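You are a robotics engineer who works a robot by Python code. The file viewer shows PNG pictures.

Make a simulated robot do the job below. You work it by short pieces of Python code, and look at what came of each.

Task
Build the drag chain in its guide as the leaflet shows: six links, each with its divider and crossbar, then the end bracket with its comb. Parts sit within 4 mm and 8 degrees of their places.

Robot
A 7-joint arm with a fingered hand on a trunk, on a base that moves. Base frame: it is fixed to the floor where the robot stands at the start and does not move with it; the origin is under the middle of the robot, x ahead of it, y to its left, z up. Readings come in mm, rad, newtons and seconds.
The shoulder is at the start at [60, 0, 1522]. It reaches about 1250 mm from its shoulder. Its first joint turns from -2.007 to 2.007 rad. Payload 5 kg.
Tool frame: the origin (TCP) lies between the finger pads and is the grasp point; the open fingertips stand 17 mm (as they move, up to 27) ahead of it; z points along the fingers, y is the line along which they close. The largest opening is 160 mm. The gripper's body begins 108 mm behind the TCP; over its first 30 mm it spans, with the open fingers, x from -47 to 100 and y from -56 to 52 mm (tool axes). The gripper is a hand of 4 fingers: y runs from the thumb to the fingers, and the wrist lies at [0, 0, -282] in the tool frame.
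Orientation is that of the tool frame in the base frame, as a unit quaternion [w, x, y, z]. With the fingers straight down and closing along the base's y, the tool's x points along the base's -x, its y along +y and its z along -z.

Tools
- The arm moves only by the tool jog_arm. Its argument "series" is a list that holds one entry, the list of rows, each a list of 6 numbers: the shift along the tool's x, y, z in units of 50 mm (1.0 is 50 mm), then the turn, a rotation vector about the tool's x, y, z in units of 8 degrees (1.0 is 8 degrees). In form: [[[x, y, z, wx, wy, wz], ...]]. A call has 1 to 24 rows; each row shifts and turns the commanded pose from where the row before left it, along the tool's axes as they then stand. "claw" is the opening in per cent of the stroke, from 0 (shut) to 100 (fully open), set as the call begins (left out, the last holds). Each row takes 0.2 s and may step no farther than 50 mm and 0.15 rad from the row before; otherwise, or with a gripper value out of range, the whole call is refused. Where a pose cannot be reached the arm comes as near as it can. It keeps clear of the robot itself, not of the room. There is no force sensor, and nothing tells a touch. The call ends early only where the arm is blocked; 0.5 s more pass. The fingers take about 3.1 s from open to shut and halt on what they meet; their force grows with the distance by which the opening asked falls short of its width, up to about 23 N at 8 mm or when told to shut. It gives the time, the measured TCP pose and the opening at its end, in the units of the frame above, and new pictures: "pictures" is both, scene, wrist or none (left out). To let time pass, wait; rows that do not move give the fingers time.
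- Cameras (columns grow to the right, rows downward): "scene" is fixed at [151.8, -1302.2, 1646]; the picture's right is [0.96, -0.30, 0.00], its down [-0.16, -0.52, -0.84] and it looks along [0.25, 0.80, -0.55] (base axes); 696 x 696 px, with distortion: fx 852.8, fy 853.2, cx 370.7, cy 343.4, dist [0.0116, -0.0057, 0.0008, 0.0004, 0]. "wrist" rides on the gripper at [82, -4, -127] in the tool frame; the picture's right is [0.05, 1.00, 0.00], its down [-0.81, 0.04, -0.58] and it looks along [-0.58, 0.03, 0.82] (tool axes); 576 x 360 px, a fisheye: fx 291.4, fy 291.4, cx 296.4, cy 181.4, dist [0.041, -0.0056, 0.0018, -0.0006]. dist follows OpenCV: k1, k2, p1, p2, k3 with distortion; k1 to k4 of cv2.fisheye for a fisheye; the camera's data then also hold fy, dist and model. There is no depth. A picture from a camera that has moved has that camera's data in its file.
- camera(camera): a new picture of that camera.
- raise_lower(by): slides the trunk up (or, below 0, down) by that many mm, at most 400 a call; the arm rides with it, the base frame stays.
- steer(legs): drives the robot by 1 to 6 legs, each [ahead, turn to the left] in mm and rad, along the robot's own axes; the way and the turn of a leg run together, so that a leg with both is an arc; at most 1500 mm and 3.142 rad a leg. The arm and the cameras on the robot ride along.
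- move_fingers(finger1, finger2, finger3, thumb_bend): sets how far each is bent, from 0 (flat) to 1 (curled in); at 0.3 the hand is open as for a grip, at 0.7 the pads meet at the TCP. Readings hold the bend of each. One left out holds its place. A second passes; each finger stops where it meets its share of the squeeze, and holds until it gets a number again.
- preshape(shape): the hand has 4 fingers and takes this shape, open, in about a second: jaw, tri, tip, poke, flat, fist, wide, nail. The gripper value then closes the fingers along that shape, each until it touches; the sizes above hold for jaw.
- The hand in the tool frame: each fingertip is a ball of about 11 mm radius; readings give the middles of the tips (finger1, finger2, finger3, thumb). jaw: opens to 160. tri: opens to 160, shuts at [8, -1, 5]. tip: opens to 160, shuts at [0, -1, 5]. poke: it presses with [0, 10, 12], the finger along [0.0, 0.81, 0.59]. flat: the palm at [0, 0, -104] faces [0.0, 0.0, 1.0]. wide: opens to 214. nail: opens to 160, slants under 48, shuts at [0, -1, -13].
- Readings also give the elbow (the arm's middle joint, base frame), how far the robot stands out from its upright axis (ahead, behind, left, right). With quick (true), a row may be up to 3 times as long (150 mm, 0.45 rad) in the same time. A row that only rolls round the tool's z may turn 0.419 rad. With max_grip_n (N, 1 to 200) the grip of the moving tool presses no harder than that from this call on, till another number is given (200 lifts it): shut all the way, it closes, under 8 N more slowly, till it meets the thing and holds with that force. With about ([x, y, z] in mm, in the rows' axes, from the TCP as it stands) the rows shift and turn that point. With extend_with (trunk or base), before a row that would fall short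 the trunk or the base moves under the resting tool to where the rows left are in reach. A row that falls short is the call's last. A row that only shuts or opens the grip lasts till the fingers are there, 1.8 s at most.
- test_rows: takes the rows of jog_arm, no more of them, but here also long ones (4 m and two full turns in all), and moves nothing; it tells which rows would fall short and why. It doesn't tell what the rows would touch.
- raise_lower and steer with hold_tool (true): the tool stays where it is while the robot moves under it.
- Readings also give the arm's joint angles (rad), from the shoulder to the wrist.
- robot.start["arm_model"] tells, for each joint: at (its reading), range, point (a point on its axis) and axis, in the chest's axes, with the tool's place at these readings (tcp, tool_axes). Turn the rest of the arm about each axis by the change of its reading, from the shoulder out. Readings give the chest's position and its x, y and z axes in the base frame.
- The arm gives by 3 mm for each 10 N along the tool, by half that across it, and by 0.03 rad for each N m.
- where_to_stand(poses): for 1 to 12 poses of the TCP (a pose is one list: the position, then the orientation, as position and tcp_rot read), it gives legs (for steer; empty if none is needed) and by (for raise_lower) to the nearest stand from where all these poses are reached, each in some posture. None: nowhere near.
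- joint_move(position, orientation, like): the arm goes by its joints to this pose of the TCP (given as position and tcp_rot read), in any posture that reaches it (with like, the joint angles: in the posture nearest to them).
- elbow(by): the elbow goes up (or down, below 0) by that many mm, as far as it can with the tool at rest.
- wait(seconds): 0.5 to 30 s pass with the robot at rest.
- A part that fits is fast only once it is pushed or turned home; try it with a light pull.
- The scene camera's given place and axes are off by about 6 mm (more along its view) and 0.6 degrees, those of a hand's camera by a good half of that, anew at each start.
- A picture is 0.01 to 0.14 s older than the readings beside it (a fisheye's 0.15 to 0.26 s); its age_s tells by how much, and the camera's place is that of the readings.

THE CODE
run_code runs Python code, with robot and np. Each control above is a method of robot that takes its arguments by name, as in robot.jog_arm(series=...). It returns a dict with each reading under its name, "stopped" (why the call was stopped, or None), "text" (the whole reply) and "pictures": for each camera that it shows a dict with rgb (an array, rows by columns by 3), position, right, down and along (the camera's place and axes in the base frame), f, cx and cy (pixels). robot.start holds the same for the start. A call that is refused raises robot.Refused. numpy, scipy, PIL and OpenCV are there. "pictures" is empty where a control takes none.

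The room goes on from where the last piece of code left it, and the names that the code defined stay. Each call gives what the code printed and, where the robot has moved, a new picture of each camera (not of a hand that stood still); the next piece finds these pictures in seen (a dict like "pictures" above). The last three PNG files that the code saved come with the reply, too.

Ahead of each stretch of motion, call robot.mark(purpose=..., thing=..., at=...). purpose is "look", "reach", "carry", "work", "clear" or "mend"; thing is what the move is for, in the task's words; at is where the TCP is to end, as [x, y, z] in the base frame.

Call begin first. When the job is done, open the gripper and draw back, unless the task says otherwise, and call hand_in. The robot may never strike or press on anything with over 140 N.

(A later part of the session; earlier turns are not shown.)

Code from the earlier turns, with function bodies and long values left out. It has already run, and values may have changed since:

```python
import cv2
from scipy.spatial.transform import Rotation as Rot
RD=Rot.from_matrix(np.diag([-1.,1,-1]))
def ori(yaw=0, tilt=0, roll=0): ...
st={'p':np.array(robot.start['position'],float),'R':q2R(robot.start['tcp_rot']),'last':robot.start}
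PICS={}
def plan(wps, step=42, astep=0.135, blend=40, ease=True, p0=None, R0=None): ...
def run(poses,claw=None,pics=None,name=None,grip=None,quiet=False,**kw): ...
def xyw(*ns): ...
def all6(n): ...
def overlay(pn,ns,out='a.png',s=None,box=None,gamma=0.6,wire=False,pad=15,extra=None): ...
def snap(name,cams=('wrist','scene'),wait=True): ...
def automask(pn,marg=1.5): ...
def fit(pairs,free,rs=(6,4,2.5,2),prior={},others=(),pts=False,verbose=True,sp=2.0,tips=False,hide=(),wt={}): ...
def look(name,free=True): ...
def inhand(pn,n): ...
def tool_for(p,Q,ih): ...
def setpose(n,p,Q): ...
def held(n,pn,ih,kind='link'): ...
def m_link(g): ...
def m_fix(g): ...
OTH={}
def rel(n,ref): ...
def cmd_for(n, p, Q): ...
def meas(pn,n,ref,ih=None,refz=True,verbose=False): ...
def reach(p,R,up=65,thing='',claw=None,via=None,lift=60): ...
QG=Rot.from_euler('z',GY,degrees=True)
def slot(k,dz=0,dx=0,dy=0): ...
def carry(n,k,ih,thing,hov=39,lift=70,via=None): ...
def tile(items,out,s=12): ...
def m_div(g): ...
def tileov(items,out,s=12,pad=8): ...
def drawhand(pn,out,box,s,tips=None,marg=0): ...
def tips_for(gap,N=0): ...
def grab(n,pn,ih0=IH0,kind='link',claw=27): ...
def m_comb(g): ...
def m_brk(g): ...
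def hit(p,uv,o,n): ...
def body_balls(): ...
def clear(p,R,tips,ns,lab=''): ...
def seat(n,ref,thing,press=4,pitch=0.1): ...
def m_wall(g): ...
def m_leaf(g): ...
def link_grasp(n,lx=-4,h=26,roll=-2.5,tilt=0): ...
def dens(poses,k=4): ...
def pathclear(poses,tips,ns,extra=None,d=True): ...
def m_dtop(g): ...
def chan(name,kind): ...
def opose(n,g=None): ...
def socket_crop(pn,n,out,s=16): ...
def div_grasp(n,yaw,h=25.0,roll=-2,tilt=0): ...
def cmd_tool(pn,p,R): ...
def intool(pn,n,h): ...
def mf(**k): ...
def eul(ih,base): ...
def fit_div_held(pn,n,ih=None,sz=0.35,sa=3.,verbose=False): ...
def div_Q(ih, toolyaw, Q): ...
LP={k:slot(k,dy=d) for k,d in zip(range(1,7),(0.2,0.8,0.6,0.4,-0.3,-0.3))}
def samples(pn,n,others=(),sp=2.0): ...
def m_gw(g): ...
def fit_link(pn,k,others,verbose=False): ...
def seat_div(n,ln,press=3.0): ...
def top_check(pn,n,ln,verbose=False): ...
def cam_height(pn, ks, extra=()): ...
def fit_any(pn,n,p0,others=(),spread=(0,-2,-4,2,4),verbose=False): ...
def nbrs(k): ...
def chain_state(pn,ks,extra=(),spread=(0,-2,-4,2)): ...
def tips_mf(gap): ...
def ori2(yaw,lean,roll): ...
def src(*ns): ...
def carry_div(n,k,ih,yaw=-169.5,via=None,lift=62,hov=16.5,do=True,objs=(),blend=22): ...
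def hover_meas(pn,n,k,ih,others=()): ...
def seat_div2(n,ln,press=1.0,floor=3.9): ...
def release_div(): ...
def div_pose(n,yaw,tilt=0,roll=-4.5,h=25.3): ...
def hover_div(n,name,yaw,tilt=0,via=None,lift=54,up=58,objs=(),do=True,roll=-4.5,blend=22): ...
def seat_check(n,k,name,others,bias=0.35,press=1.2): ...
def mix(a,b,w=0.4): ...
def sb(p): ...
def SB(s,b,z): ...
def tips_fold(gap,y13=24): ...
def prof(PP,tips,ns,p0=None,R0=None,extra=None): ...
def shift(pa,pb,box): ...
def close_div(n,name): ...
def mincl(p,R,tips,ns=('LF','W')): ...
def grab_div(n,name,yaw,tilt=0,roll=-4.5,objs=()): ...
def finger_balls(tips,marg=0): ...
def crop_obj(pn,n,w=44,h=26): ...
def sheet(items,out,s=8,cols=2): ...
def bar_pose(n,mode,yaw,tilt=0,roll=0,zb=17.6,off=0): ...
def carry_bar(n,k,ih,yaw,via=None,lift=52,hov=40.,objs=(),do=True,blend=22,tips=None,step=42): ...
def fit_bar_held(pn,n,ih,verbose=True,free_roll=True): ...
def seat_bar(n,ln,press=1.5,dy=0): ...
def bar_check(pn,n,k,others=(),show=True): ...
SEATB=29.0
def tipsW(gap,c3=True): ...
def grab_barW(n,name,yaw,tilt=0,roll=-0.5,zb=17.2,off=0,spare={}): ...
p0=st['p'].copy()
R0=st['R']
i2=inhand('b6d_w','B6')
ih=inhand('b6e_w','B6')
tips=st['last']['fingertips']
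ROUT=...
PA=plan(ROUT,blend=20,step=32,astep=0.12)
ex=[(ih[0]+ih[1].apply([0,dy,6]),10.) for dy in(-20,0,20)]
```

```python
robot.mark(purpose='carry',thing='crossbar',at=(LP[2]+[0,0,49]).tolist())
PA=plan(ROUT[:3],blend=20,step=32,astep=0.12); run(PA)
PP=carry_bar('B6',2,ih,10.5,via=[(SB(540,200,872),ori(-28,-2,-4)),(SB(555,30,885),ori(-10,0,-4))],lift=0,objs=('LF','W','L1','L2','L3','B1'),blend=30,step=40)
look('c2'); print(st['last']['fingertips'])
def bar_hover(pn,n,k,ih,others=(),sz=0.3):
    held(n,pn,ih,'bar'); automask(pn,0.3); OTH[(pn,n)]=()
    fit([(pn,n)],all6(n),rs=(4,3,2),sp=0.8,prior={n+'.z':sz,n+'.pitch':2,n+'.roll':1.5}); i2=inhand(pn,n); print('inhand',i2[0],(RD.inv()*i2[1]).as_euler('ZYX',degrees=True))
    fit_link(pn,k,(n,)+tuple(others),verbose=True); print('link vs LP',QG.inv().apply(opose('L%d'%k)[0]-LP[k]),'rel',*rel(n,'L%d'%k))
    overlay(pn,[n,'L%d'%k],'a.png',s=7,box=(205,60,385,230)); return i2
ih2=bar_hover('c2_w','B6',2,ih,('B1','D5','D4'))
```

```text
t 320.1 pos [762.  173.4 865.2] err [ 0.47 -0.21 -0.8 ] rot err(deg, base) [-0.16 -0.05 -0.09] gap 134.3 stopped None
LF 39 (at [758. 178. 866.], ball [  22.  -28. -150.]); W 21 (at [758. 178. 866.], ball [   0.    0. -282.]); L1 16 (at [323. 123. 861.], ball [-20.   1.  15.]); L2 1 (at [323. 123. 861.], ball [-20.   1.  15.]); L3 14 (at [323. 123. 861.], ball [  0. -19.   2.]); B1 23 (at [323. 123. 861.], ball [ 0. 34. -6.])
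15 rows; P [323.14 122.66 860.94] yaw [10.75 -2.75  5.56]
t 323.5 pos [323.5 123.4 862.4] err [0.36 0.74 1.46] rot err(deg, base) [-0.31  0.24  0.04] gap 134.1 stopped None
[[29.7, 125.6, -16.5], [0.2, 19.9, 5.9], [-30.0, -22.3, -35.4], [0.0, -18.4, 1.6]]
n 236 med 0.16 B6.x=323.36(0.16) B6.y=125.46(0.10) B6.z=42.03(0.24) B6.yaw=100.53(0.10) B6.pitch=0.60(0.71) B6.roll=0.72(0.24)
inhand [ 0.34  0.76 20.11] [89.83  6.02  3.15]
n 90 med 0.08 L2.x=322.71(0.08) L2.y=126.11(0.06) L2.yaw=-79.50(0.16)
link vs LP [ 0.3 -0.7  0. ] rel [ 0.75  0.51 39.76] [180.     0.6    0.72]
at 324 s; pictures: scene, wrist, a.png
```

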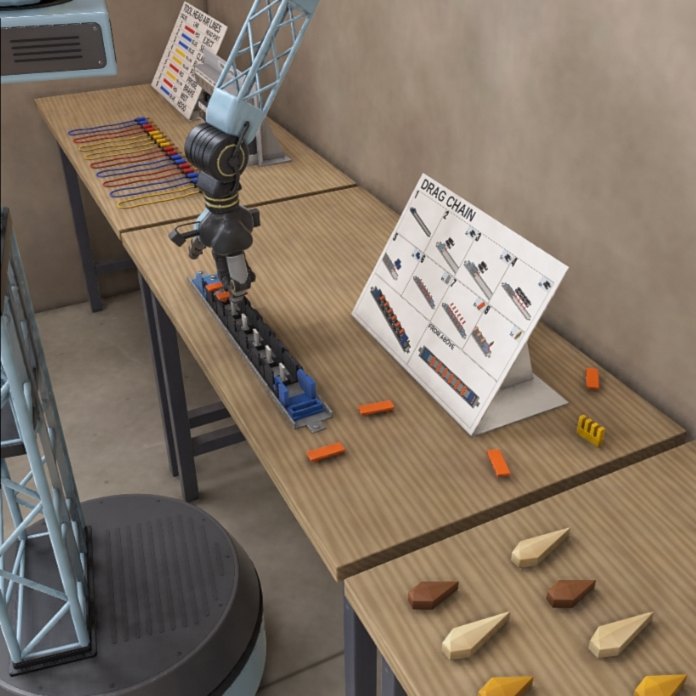

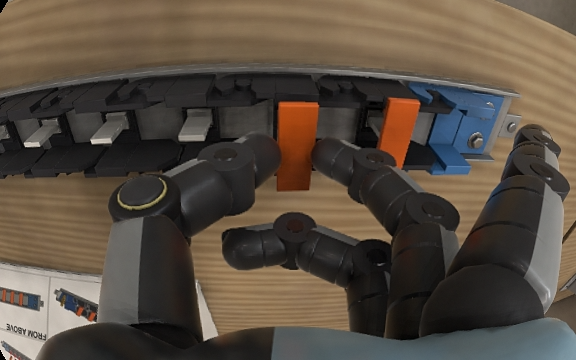

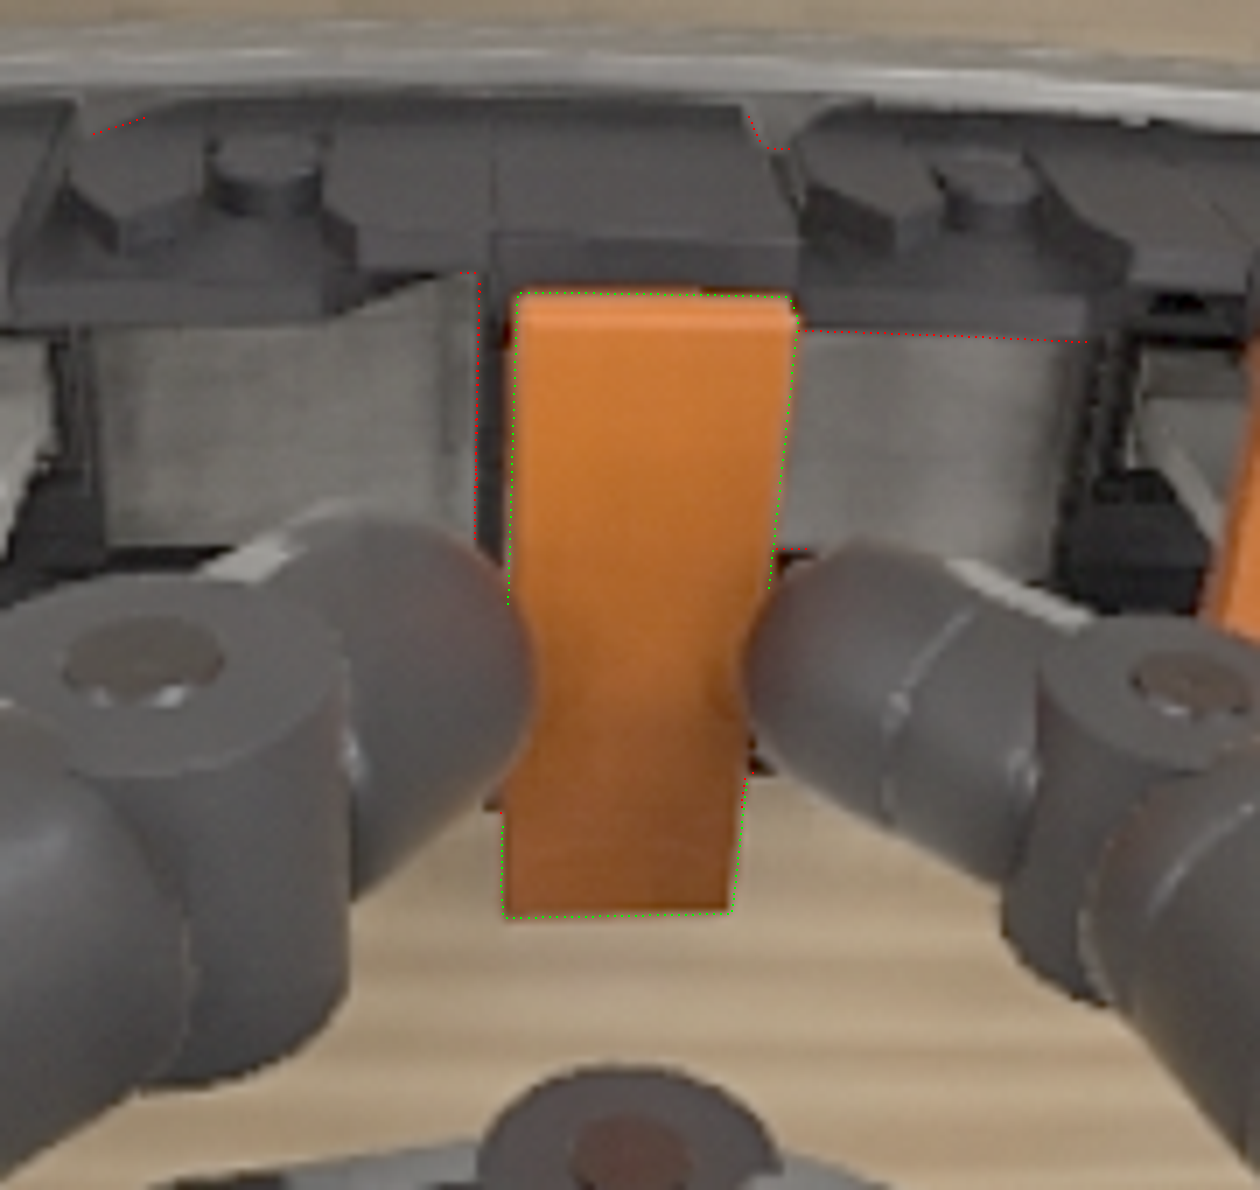

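```python
pB=opose('B6'); OTH[('c2_w','B1')]=()
fit([('c2_w','B1')],xyw('B1')+['B1.z'],rs=(3,2),sp=0.8); print('B1 vs LP1',QG.inv().apply(opose('B1')[0]-LP[1])); setpose('B1',LP[1]+[0,0,SEATB],QG)
fit([('c2_w','B6')],xyw('B6')+['B6.z'],rs=(3,2),sp=0.8); print('B6 z free',rel('B6','L2')); setpose('B6',*pB)
def seat_bar(n,ln,press=1.0,dy=0,stop=None):
    p0,Q0=opose(ln); Qc=opose(n)[1]; Q0=QG; Qt=min([Q0,Q0*Rot.from_euler('z',180,degrees=True)],key=lambda q:(q.inv()*Qc).magnitude())
    ph,Rh=cmd_for(n,p0+QG.apply([0,dy,SEATB]),Qt); z=st['p'][2]-ph[2]
    robot.mark(purpose='work',thing='crossbar',at=ph.tolist())
    run([(ph+[0,0,d],Rh) for d in [z-1.5,z-3.5]+list(np.linspace(z-6,-press,4))]); return ph,Rh
def bar_down(pn,n,k,ih,others=()):
    held(n,pn,ih,'bar'); automask(pn,0.3); OTH[(pn,n)]=()
    fit([(pn,n)],all6(n),rs=(4,3,2),sp=0.8,prior={n+'.z':1.0,n+'.pitch':3,n+'.roll':5}); i2=inhand(pn,n); print('inhand',i2[0],(RD.inv()*i2[1]).as_euler('ZYX',degrees=True))
    fit_link(pn,k,(n,)+tuple(others)); print('link vs LP',QG.inv().apply(opose('L%d'%k)[0]-LP[k]),'rel',*rel(n,'L%d'%k))
    overlay(pn,[n,'L%d'%k],'a.png',s=7,box=(205,60,385,230))
ph,Rh=seat_bar('B6','L2',0.5); look('c2b',free=False); print(st['last']['fingertips']); bar_down('c2b_w','B6',2,ih2,('B1','D5','D4'))
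```

```text
n 186 med 0.09 B1.x=311.86(0.16) B1.y=189.60(0.37) B1.yaw=-79.05(0.18) B1.z=27.81(0.58)
B1 vs LP1 [-2.7   0.63 25.53]
n 233 med 0.18 B6.x=323.40(0.11) B6.y=125.48(0.06) B6.yaw=100.53(0.10) B6.z=41.94(0.20)
B6 z free (array([ 0.74,  0.56, 39.66]), array([180.  ,   0.6 ,   0.72]))
t 325.4 pos [322.9 124.7 851.1] err [0.59 1.62 1.46] rot err(deg, base) [-0.27  0.11  0.  ] gap 134.0 stopped None
[[29.7, 125.6, -16.5], [0.2, 19.9, 5.9], [-30.0, -22.3, -35.4], [0.0, -18.4, 1.6]]
n 241 med 0.11 B6.x=323.81(0.23) B6.y=126.65(0.12) B6.z=31.77(0.35) B6.yaw=100.38(0.12) B6.pitch=1.24(0.75) B6.roll=-1.45(0.32)
inhand [-0.19  0.77 19.78] [89.8   7.19  1.9 ]
link vs LP [-0.01 -0.23  0.  ] rel [-0.02  0.71 29.49] [179.85   1.24  -1.45]
at 326 s; pictures: scene, wrist, a.png
```

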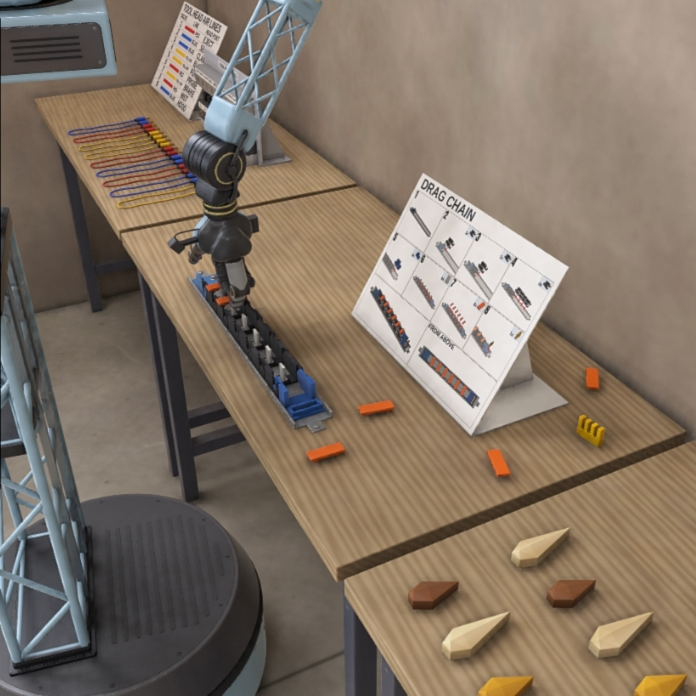

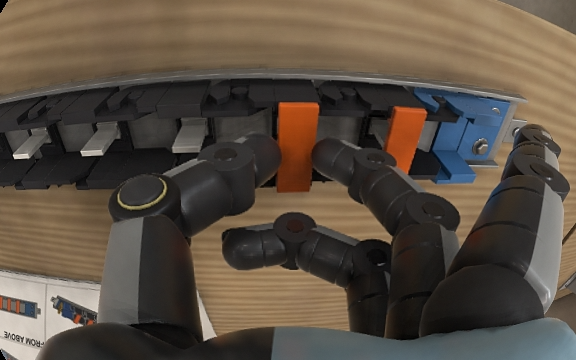

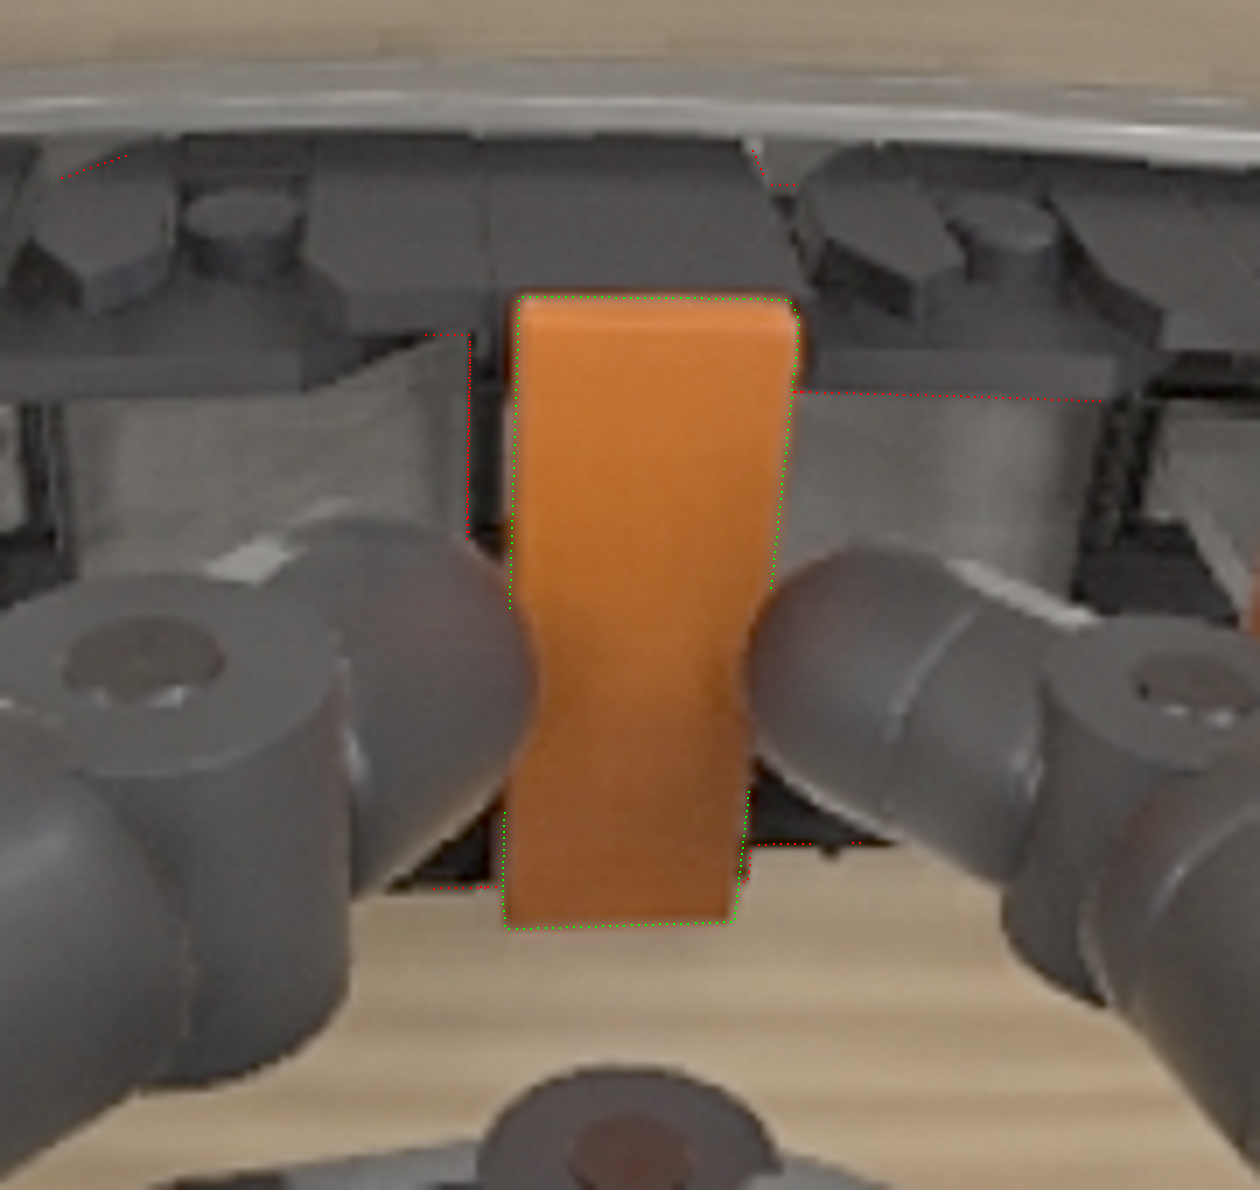

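```python
robot.mark(purpose='work',thing='crossbar',at=(ph-[0,0,6]).tolist())
run([(ph+[0,0,-3],Rh),(ph+[0,0,-6],Rh),(ph+[0,0,-6.5],Rh)]); print(st['last']['fingertips']); snap('c2c',wait=False)
run([(ph+[0,0,-1],Rh),(ph+[0,0,3.5],Rh)]); look('c2d',free=False); print(st['last']['fingertips']); bar_down('c2d_w','B6',2,ih2,('B1','D5','D4'))
sheet([(k,(240,80,350,205)) for k in('c2b_w','c2c_w','c2d_w')],'c.png',s=4.5,cols=3)
```

```text
t 327.0 pos [322.2 125.7 845.9] err [-0.11  2.62  2.26] rot err(deg, base) [-0.16  0.12  0.01] gap 139.9 stopped None
[[29.7, 125.6, -16.5], [-0.1, 16.8, 7.9], [-30.0, -22.3, -35.4], [0.0, -24.0, 7.1]]
t 328.0 pos [322.8 124.5 854.2] err [0.49 1.42 0.56] rot err(deg, base) [-0.27  0.11  0.  ] gap 136.7 stopped None
[[29.7, 125.6, -16.5], [0.3, 18.2, 6.9], [-30.0, -22.3, -35.4], [0.3, -20.9, 5.0]]
n 250 med 0.16 B6.x=323.84(0.26) B6.y=125.37(0.10) B6.z=39.86(0.37) B6.yaw=100.54(0.10) B6.pitch=-2.95(0.71) B6.roll=-0.82(0.33)
inhand [-0.69 -0.12 14.27] [89.65  2.96  2.4 ]
link vs LP [-0.78  0.01  0.  ] rel [ 2.01  0.26 37.58] [-179.99   -2.95   -0.82]
at 328 s; pictures: scene, wrist, a.png, c.png
```

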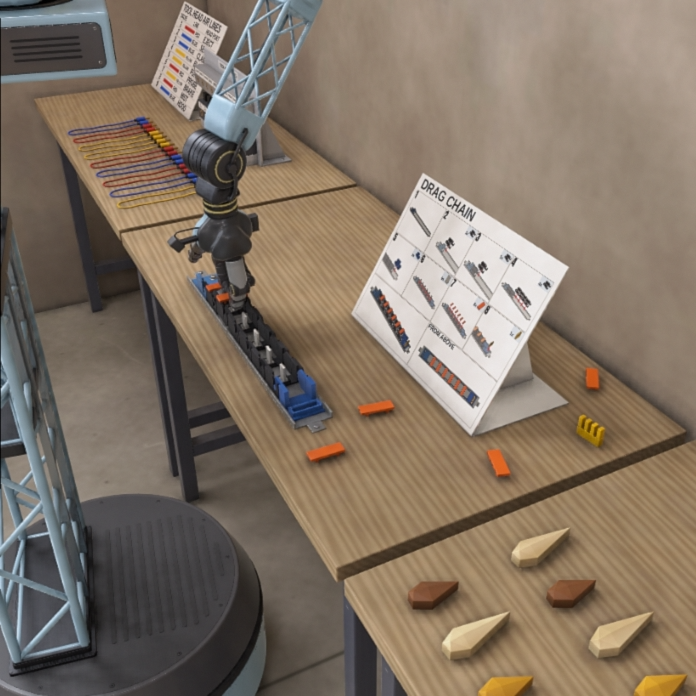

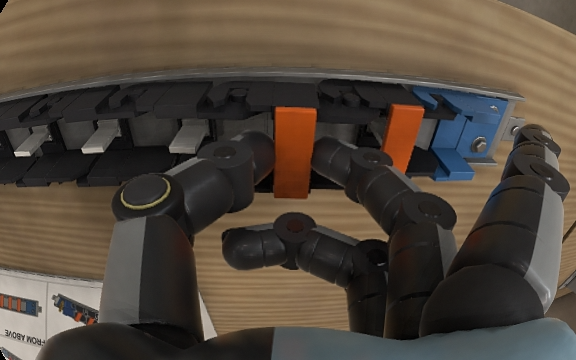

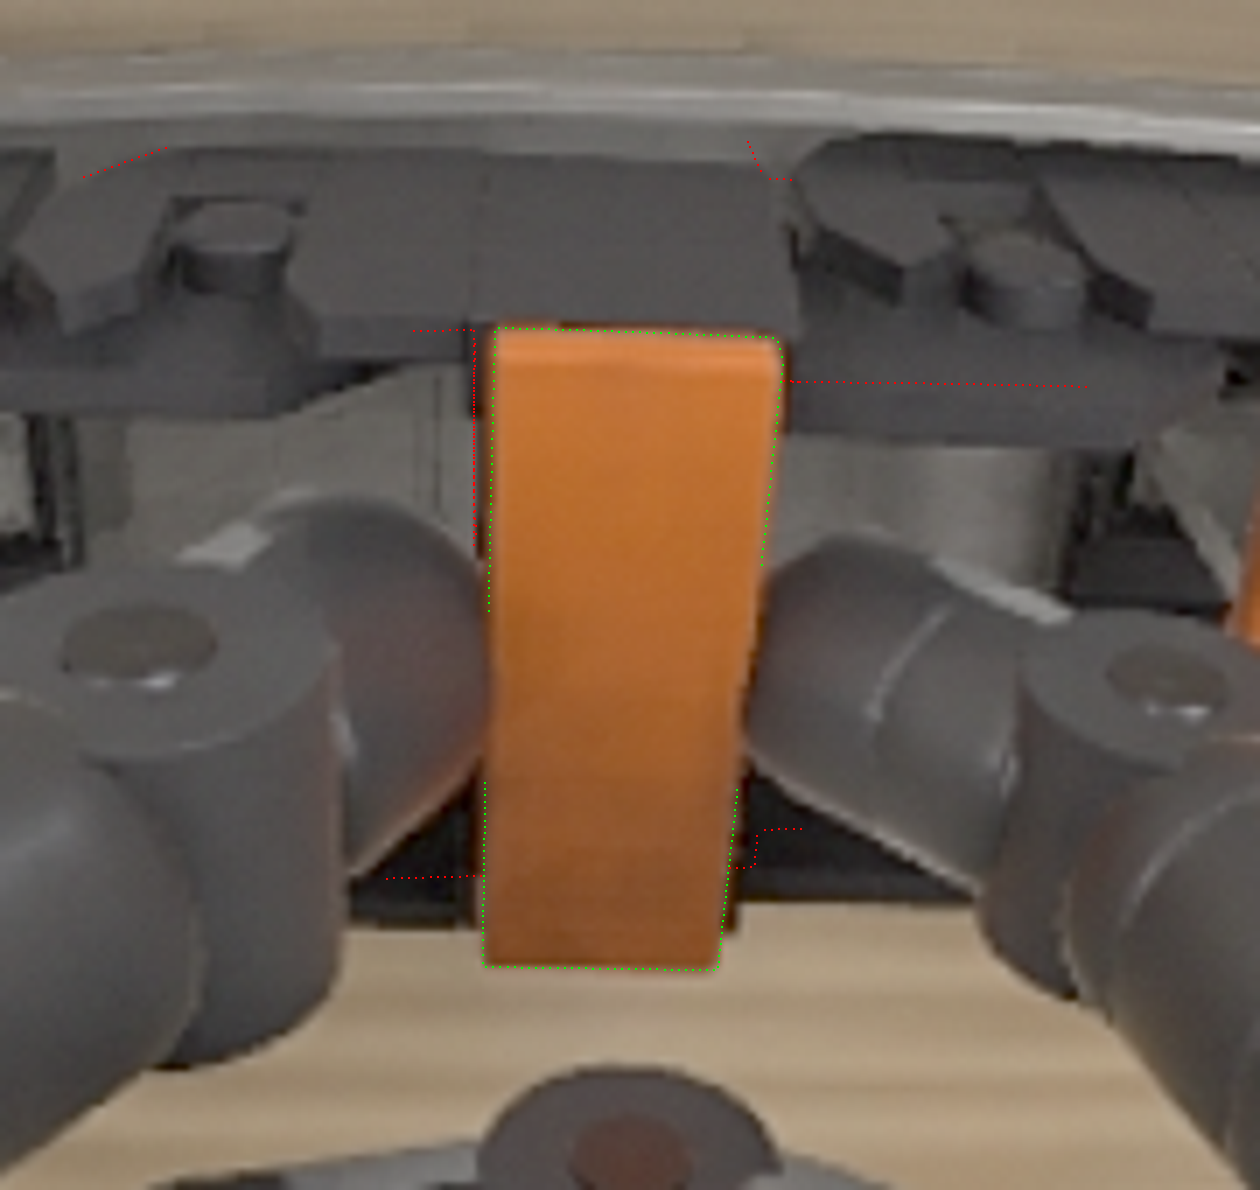

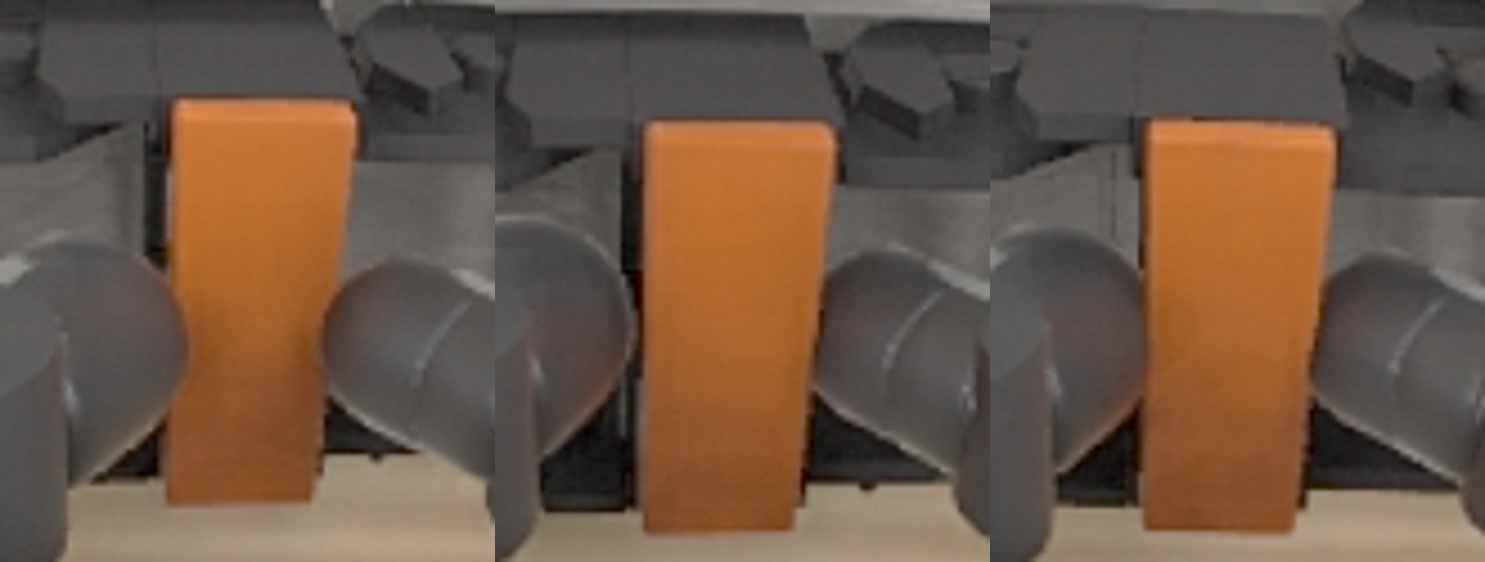

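```python
p0=st['p'].copy(); R0=st['R']
robot.mark(purpose='mend',thing='link',at=(p0-[0,0,9.3]).tolist())
run([(p0+QG.apply([-0.2*i,0,0])-[0,0,d],R0) for i,d in enumerate((3,6,8.2,9.3))]); look('c2e',free=False); print(st['last']['fingertips'])
ih3=inhand('c2d_w','B6'); bar_down('c2e_w','B6',2,ih3,('B1','D5','D4'))
sheet([(k,(220,70,370,205)) for k in('e1b_w','e1c_w','e1d_w','e1e_w','e1f_w','e1g_w','e1h_w','e1i_w','e1j_w')],'c.png',s=3.2,cols=3)
for k in('e1b_w','e1c_w','e1d_w','e1e_w','e1f_w','e1g_w','e1h_w','e1i_w','e1j_w'): print(k,PICS[k]['tcp'],PICS[k]['cmd'][0],PICS[k]['tips'][1],PICS[k]['tips'][3])
```

```text
t 329.6 pos [321.3 123.8 845. ] err [-0.9   0.13  0.66] rot err(deg, base) [-0.27  0.11  0.  ] gap 136.3 stopped None
[[29.7, 125.6, -16.5], [0.3, 19.9, 6.8], [-30.0, -22.3, -35.4], [0.2, -20.3, 5.3]]
n 254 med 0.13 B6.x=322.65(0.23) B6.y=125.12(0.10) B6.z=31.79(0.33) B6.yaw=100.72(0.09) B6.pitch=-0.48(0.70) B6.roll=-0.57(0.30)
inhand [-0.2  -0.06 13.22] [89.96  5.41  2.72]
link vs LP [ 0.81 -1.09  0.  ] rel [ 0.45  0.15 29.51] [-179.81   -0.48   -0.57]
e1b_w [ 367.8 -116.4  832.3] [ 368.3  -118.06  831.21] [-0.8, 14.7, 5.6] [-0.2, -20.2, 4.2]
e1c_w [ 369.1 -117.   834.1] [ 368.3  -118.06  831.21] [0.3, 21.5, 10.6] [-0.2, -12.4, 4.1]
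e1d_w [ 369.3 -115.6  829.3] [ 368.3  -118.06  827.21] [0.3, 13.7, 7.3] [0.3, -21.3, 6.1]
e1e_w [ 370.4 -116.   854.3] [ 368.3  -118.06  854.21] [0.7, 25.3, 6.4] [-0.2, -27.0, 4.4]
e1f_w [ 369.3 -115.5  851.8] [ 367.58 -117.49  843.25] [-0.3, 12.1, 6.1] [0.1, -14.9, 5.3]
e1g_w [ 368.  -116.   854.8] [ 368.3  -118.06  854.21] [-0.6, 13.0, 6.8] [0.3, -14.8, 4.9]
e1h_w [ 367.9 -116.   854.7] [ 368.3  -118.06  854.21] [-0.5, 23.6, 7.3] [-0.4, -27.3, 3.7]
e1i_w [ 369.6 -115.3  835.5] [ 368.37 -116.2   834.45] [-0.3, 16.0, 7.0] [-0.4, -19.9, 4.0]
e1j_w [ 368.8 -115.   838.2] [ 368.37 -116.2   837.95] [-0.3, 16.0, 7.0] [-0.4, -19.9, 4.0]
at 330 s; pictures: scene, wrist, a.png, c.png
```

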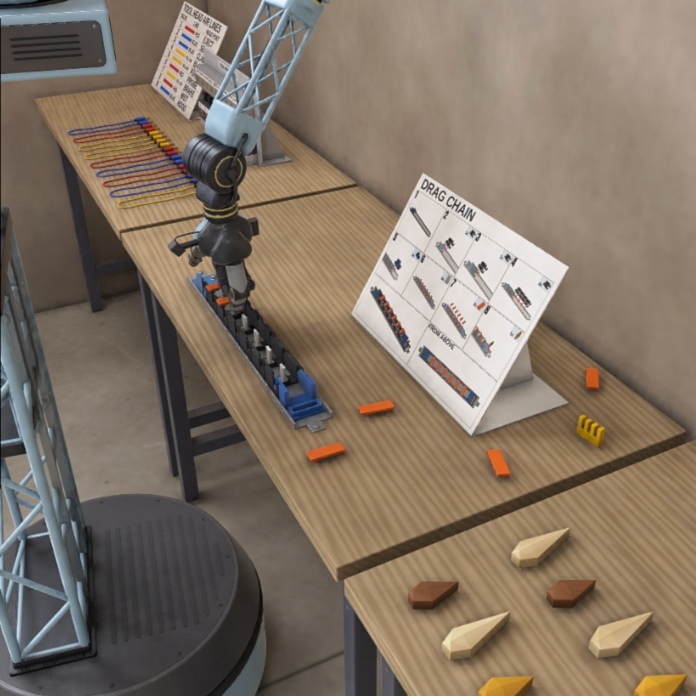

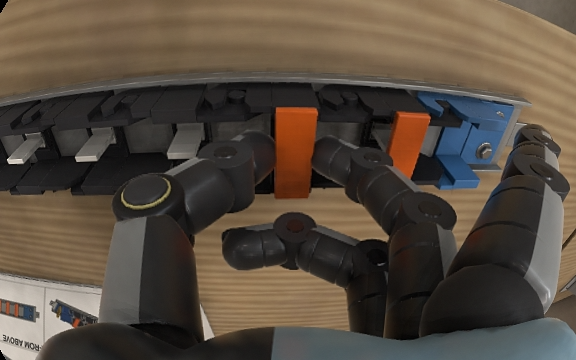

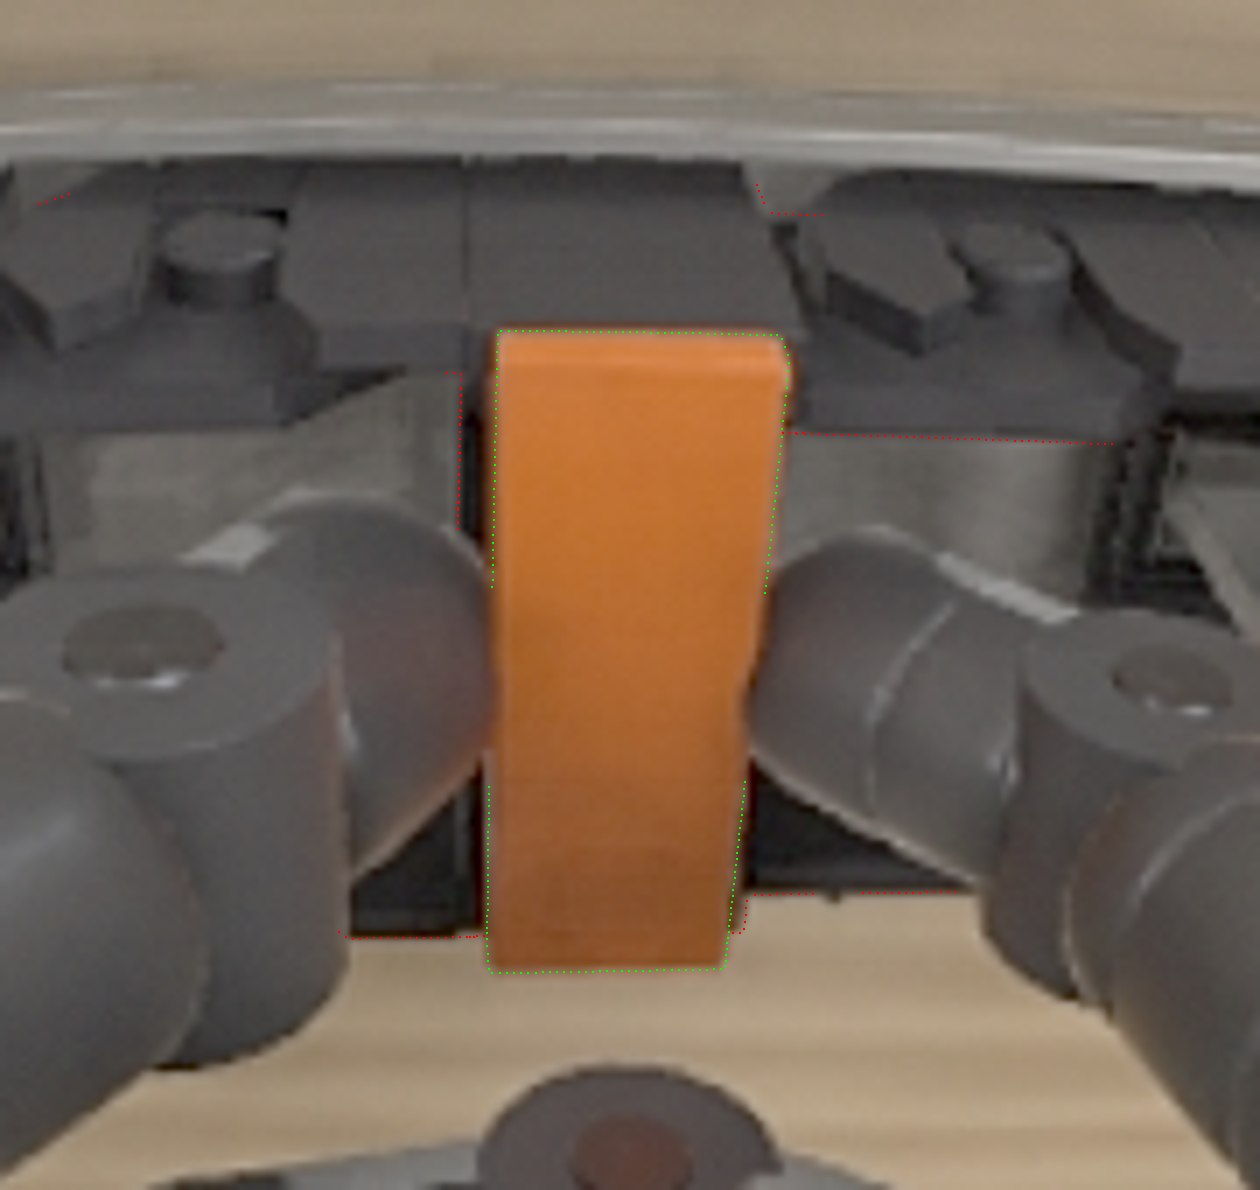

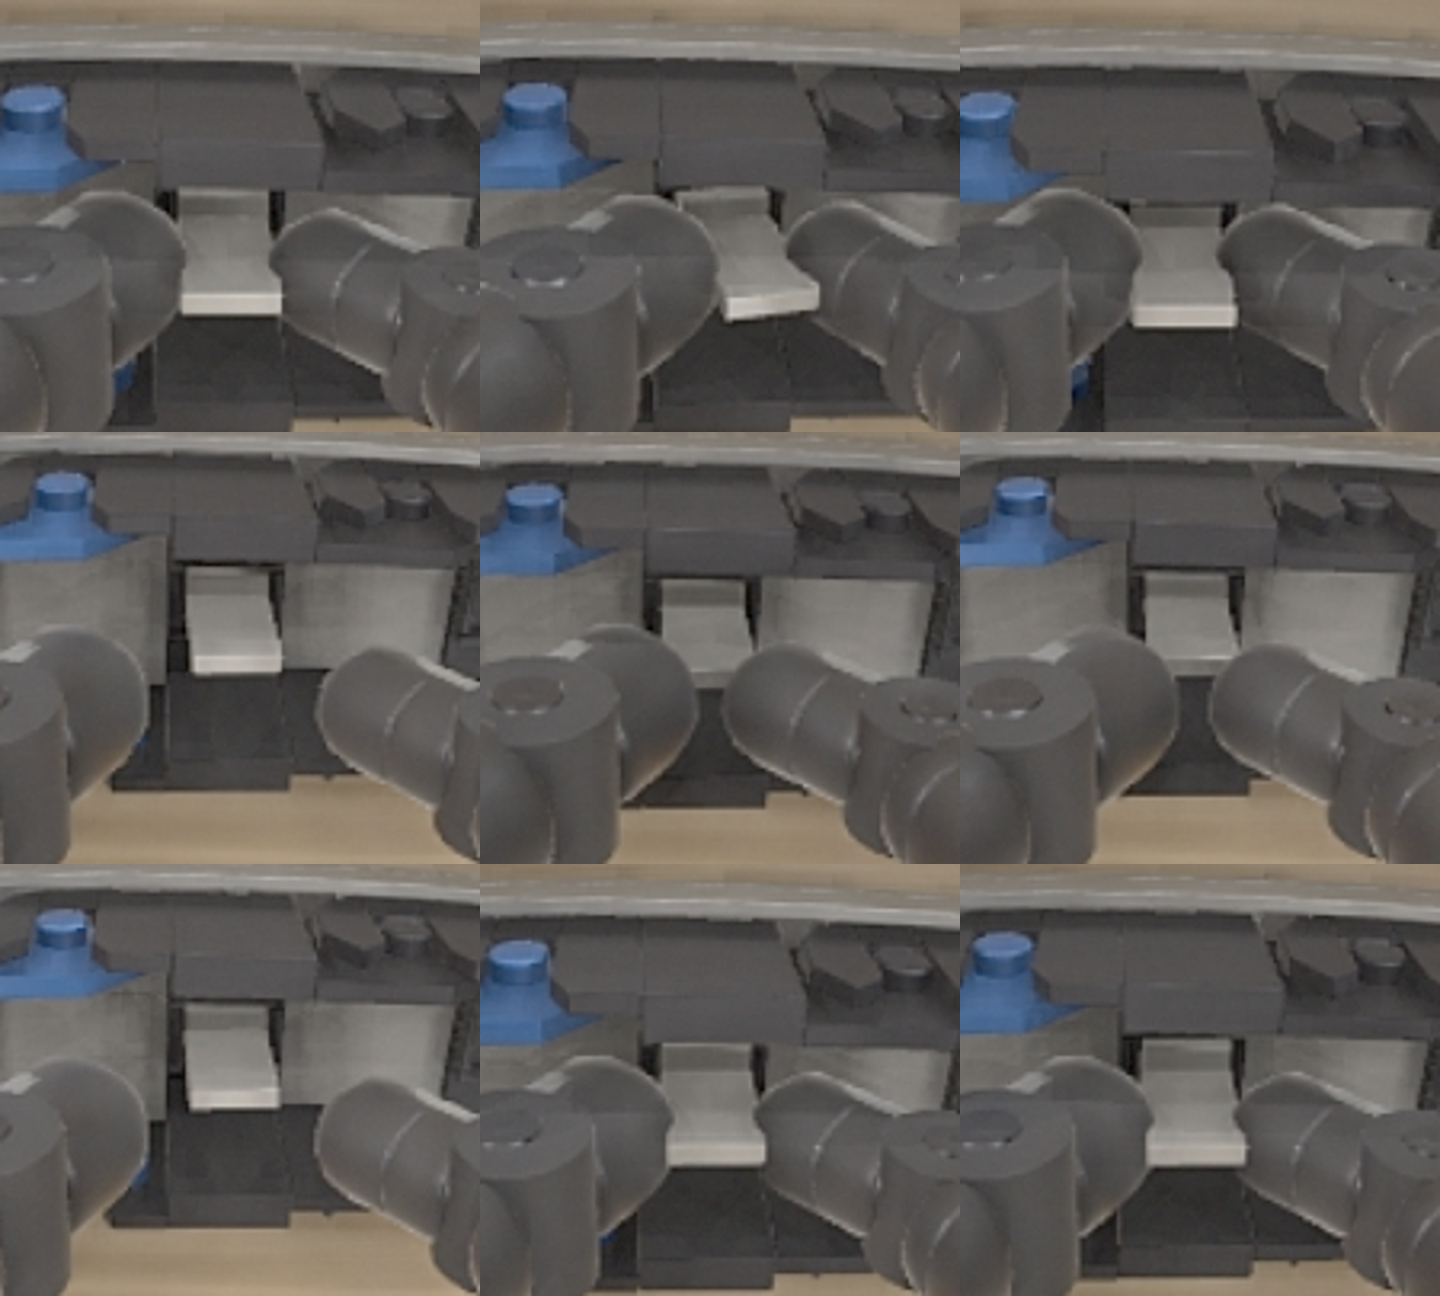

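```python
def ecc(pa,pb,box,g=0.6):
    f=lambda k:(255*(cv2.cvtColor(PICS[k]['rgb'],cv2.COLOR_RGB2GRAY)/255.)**g).astype(np.float32)
    a=f(pa)[box[1]:box[3],box[0]:box[2]]; b=f(pb)
    m=9; res=cv2.matchTemplate(b[max(box[1]-m,0):box[3]+m,max(box[0]-m,0):box[2]+m],a,cv2.TM_CCOEFF_NORMED); j,i=np.unravel_index(res.argmax(),res.shape)
    M=np.array([[1,0,max(box[0]-m,0)+i],[0,1,max(box[1]-m,0)+j]],np.float32)
    cc,M=cv2.findTransformECC(a,b,M,cv2.MOTION_TRANSLATION,(cv2.TERM_CRITERIA_EPS|cv2.TERM_CRITERIA_COUNT,100,1e-5),None,1)
    return (M[:,2]-box[:2]).round(2),round(cc,2)
print('B1 pull: c1e (at rest) -> c1d (pulled)')
for nm,box in(('bar',(262,126,325,146)),('L1 floor edge',(268,100,322,122)),('L2 floor',(268,182,312,215)),('bracket',(250,20,345,60))):
    print(nm,ecc('c1e_w','c1d_w',box),ecc('c1e_w','c1b_w',box))
for k in ['h%d_w'%i for i in range(1,12)]+['r1_w']: print(k,PICS[k]['tcp'],PICS[k]['cmd'][0],(PICS[k]['tcp']-PICS[k]['cmd'][0])[2].round(1),PICS[k]['read']['time'])
sheet([(k,(215,40,375,215)) for k in('h3_w','h4_w','h5_w','h6_w','h7_w','h8_w','h9_w','h10_w','h11_w')],'c.png',s=2.8,cols=3)
```

```text
B1 pull: c1e (at rest) -> c1d (pulled)
bar (array([-0.41, -0.89]), 0.99) (array([-0.45,  0.08]), 0.99)
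L1 floor edge (array([-0.34, -0.65]), 0.97) (array([-0.44,  0.29]), 0.98)
L2 floor (array([-0.23, -1.78]), 0.97) (array([-0.46, -0.36]), 0.98)
bracket (array([-0.16,  0.33]), 0.99) (array([-0.72,  0.83]), 0.99)
h1_w [309.7 194.5 875.6] [309.39 192.19 873.88] 1.7 17.6
h2_w [311.  191.  870.1] [310.17 189.11 868.59] 1.5 18.8
h3_w [309.8 190.2 843.6] [310.07 189.44 841.37] 2.2 20.7
h4_w [308.4 190.2 832.1] [310.07 189.44 824.87] 7.2 22.7
h5_w [311.  191.1 835.6] [310.07 189.44 833.17] 2.4 24.4
h6_w [309.2 190.1 837.1] [310.07 189.44 836.17] 0.9 25.4
h7_w [310.  190.1 830.2] [310.31 189.6  820.14] 10.1 28.7
h8_w [310.  191.3 833.1] [310.31 189.6  832.5 ] 0.6 30.2
h9_w [309.9 190.1 836.7] [310.31 189.6  835.5 ] 1.2 31.2
h10_w [308.9 189.8 826.7] [309.7  189.33 814.33] 12.4 35.1
h11_w [310.  190.9 830.3] [309.7  189.33 830.3 ] 0.0 36.8
r1_w [309.7 191.2 826.7] [310.03 189.43 824.8 ] 1.9 39.8
at 330 s; pictures: c.png
```

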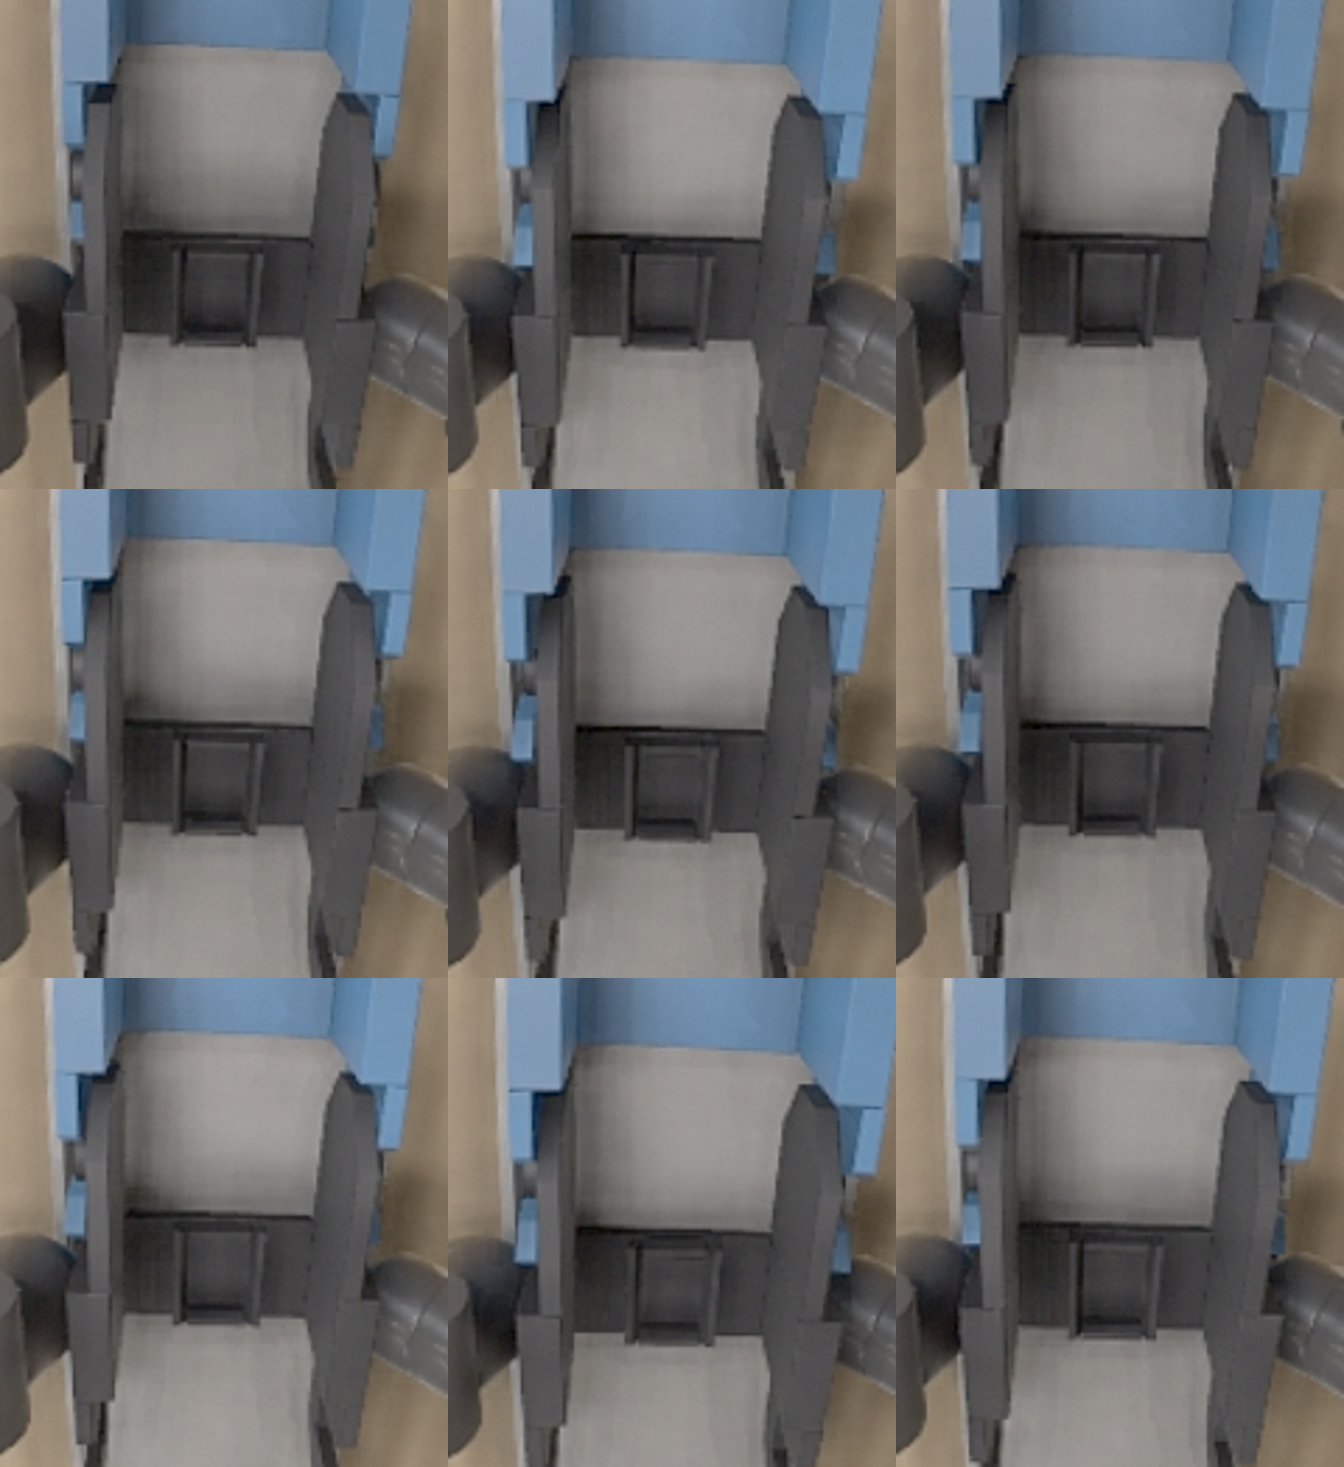

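```python
its=[]
for k in('c1b_w','c1c_w','c1d_w','c1e_w'): its+= [(k,(236,112,276,146)),(k,(314,116,354,150))]
sheet(its,'c.png',s=9,cols=4)
its=[(k,(255,88,335,128)) for k in('c2b_w','c2d_w','c2e_w')]+[(k,(255,170,335,210)) for k in('c2b_w','c2d_w','c2e_w')]
sheet(its,'d.png',s=6,cols=3)
```

```text
at 330 s; pictures: c.png, d.png
```

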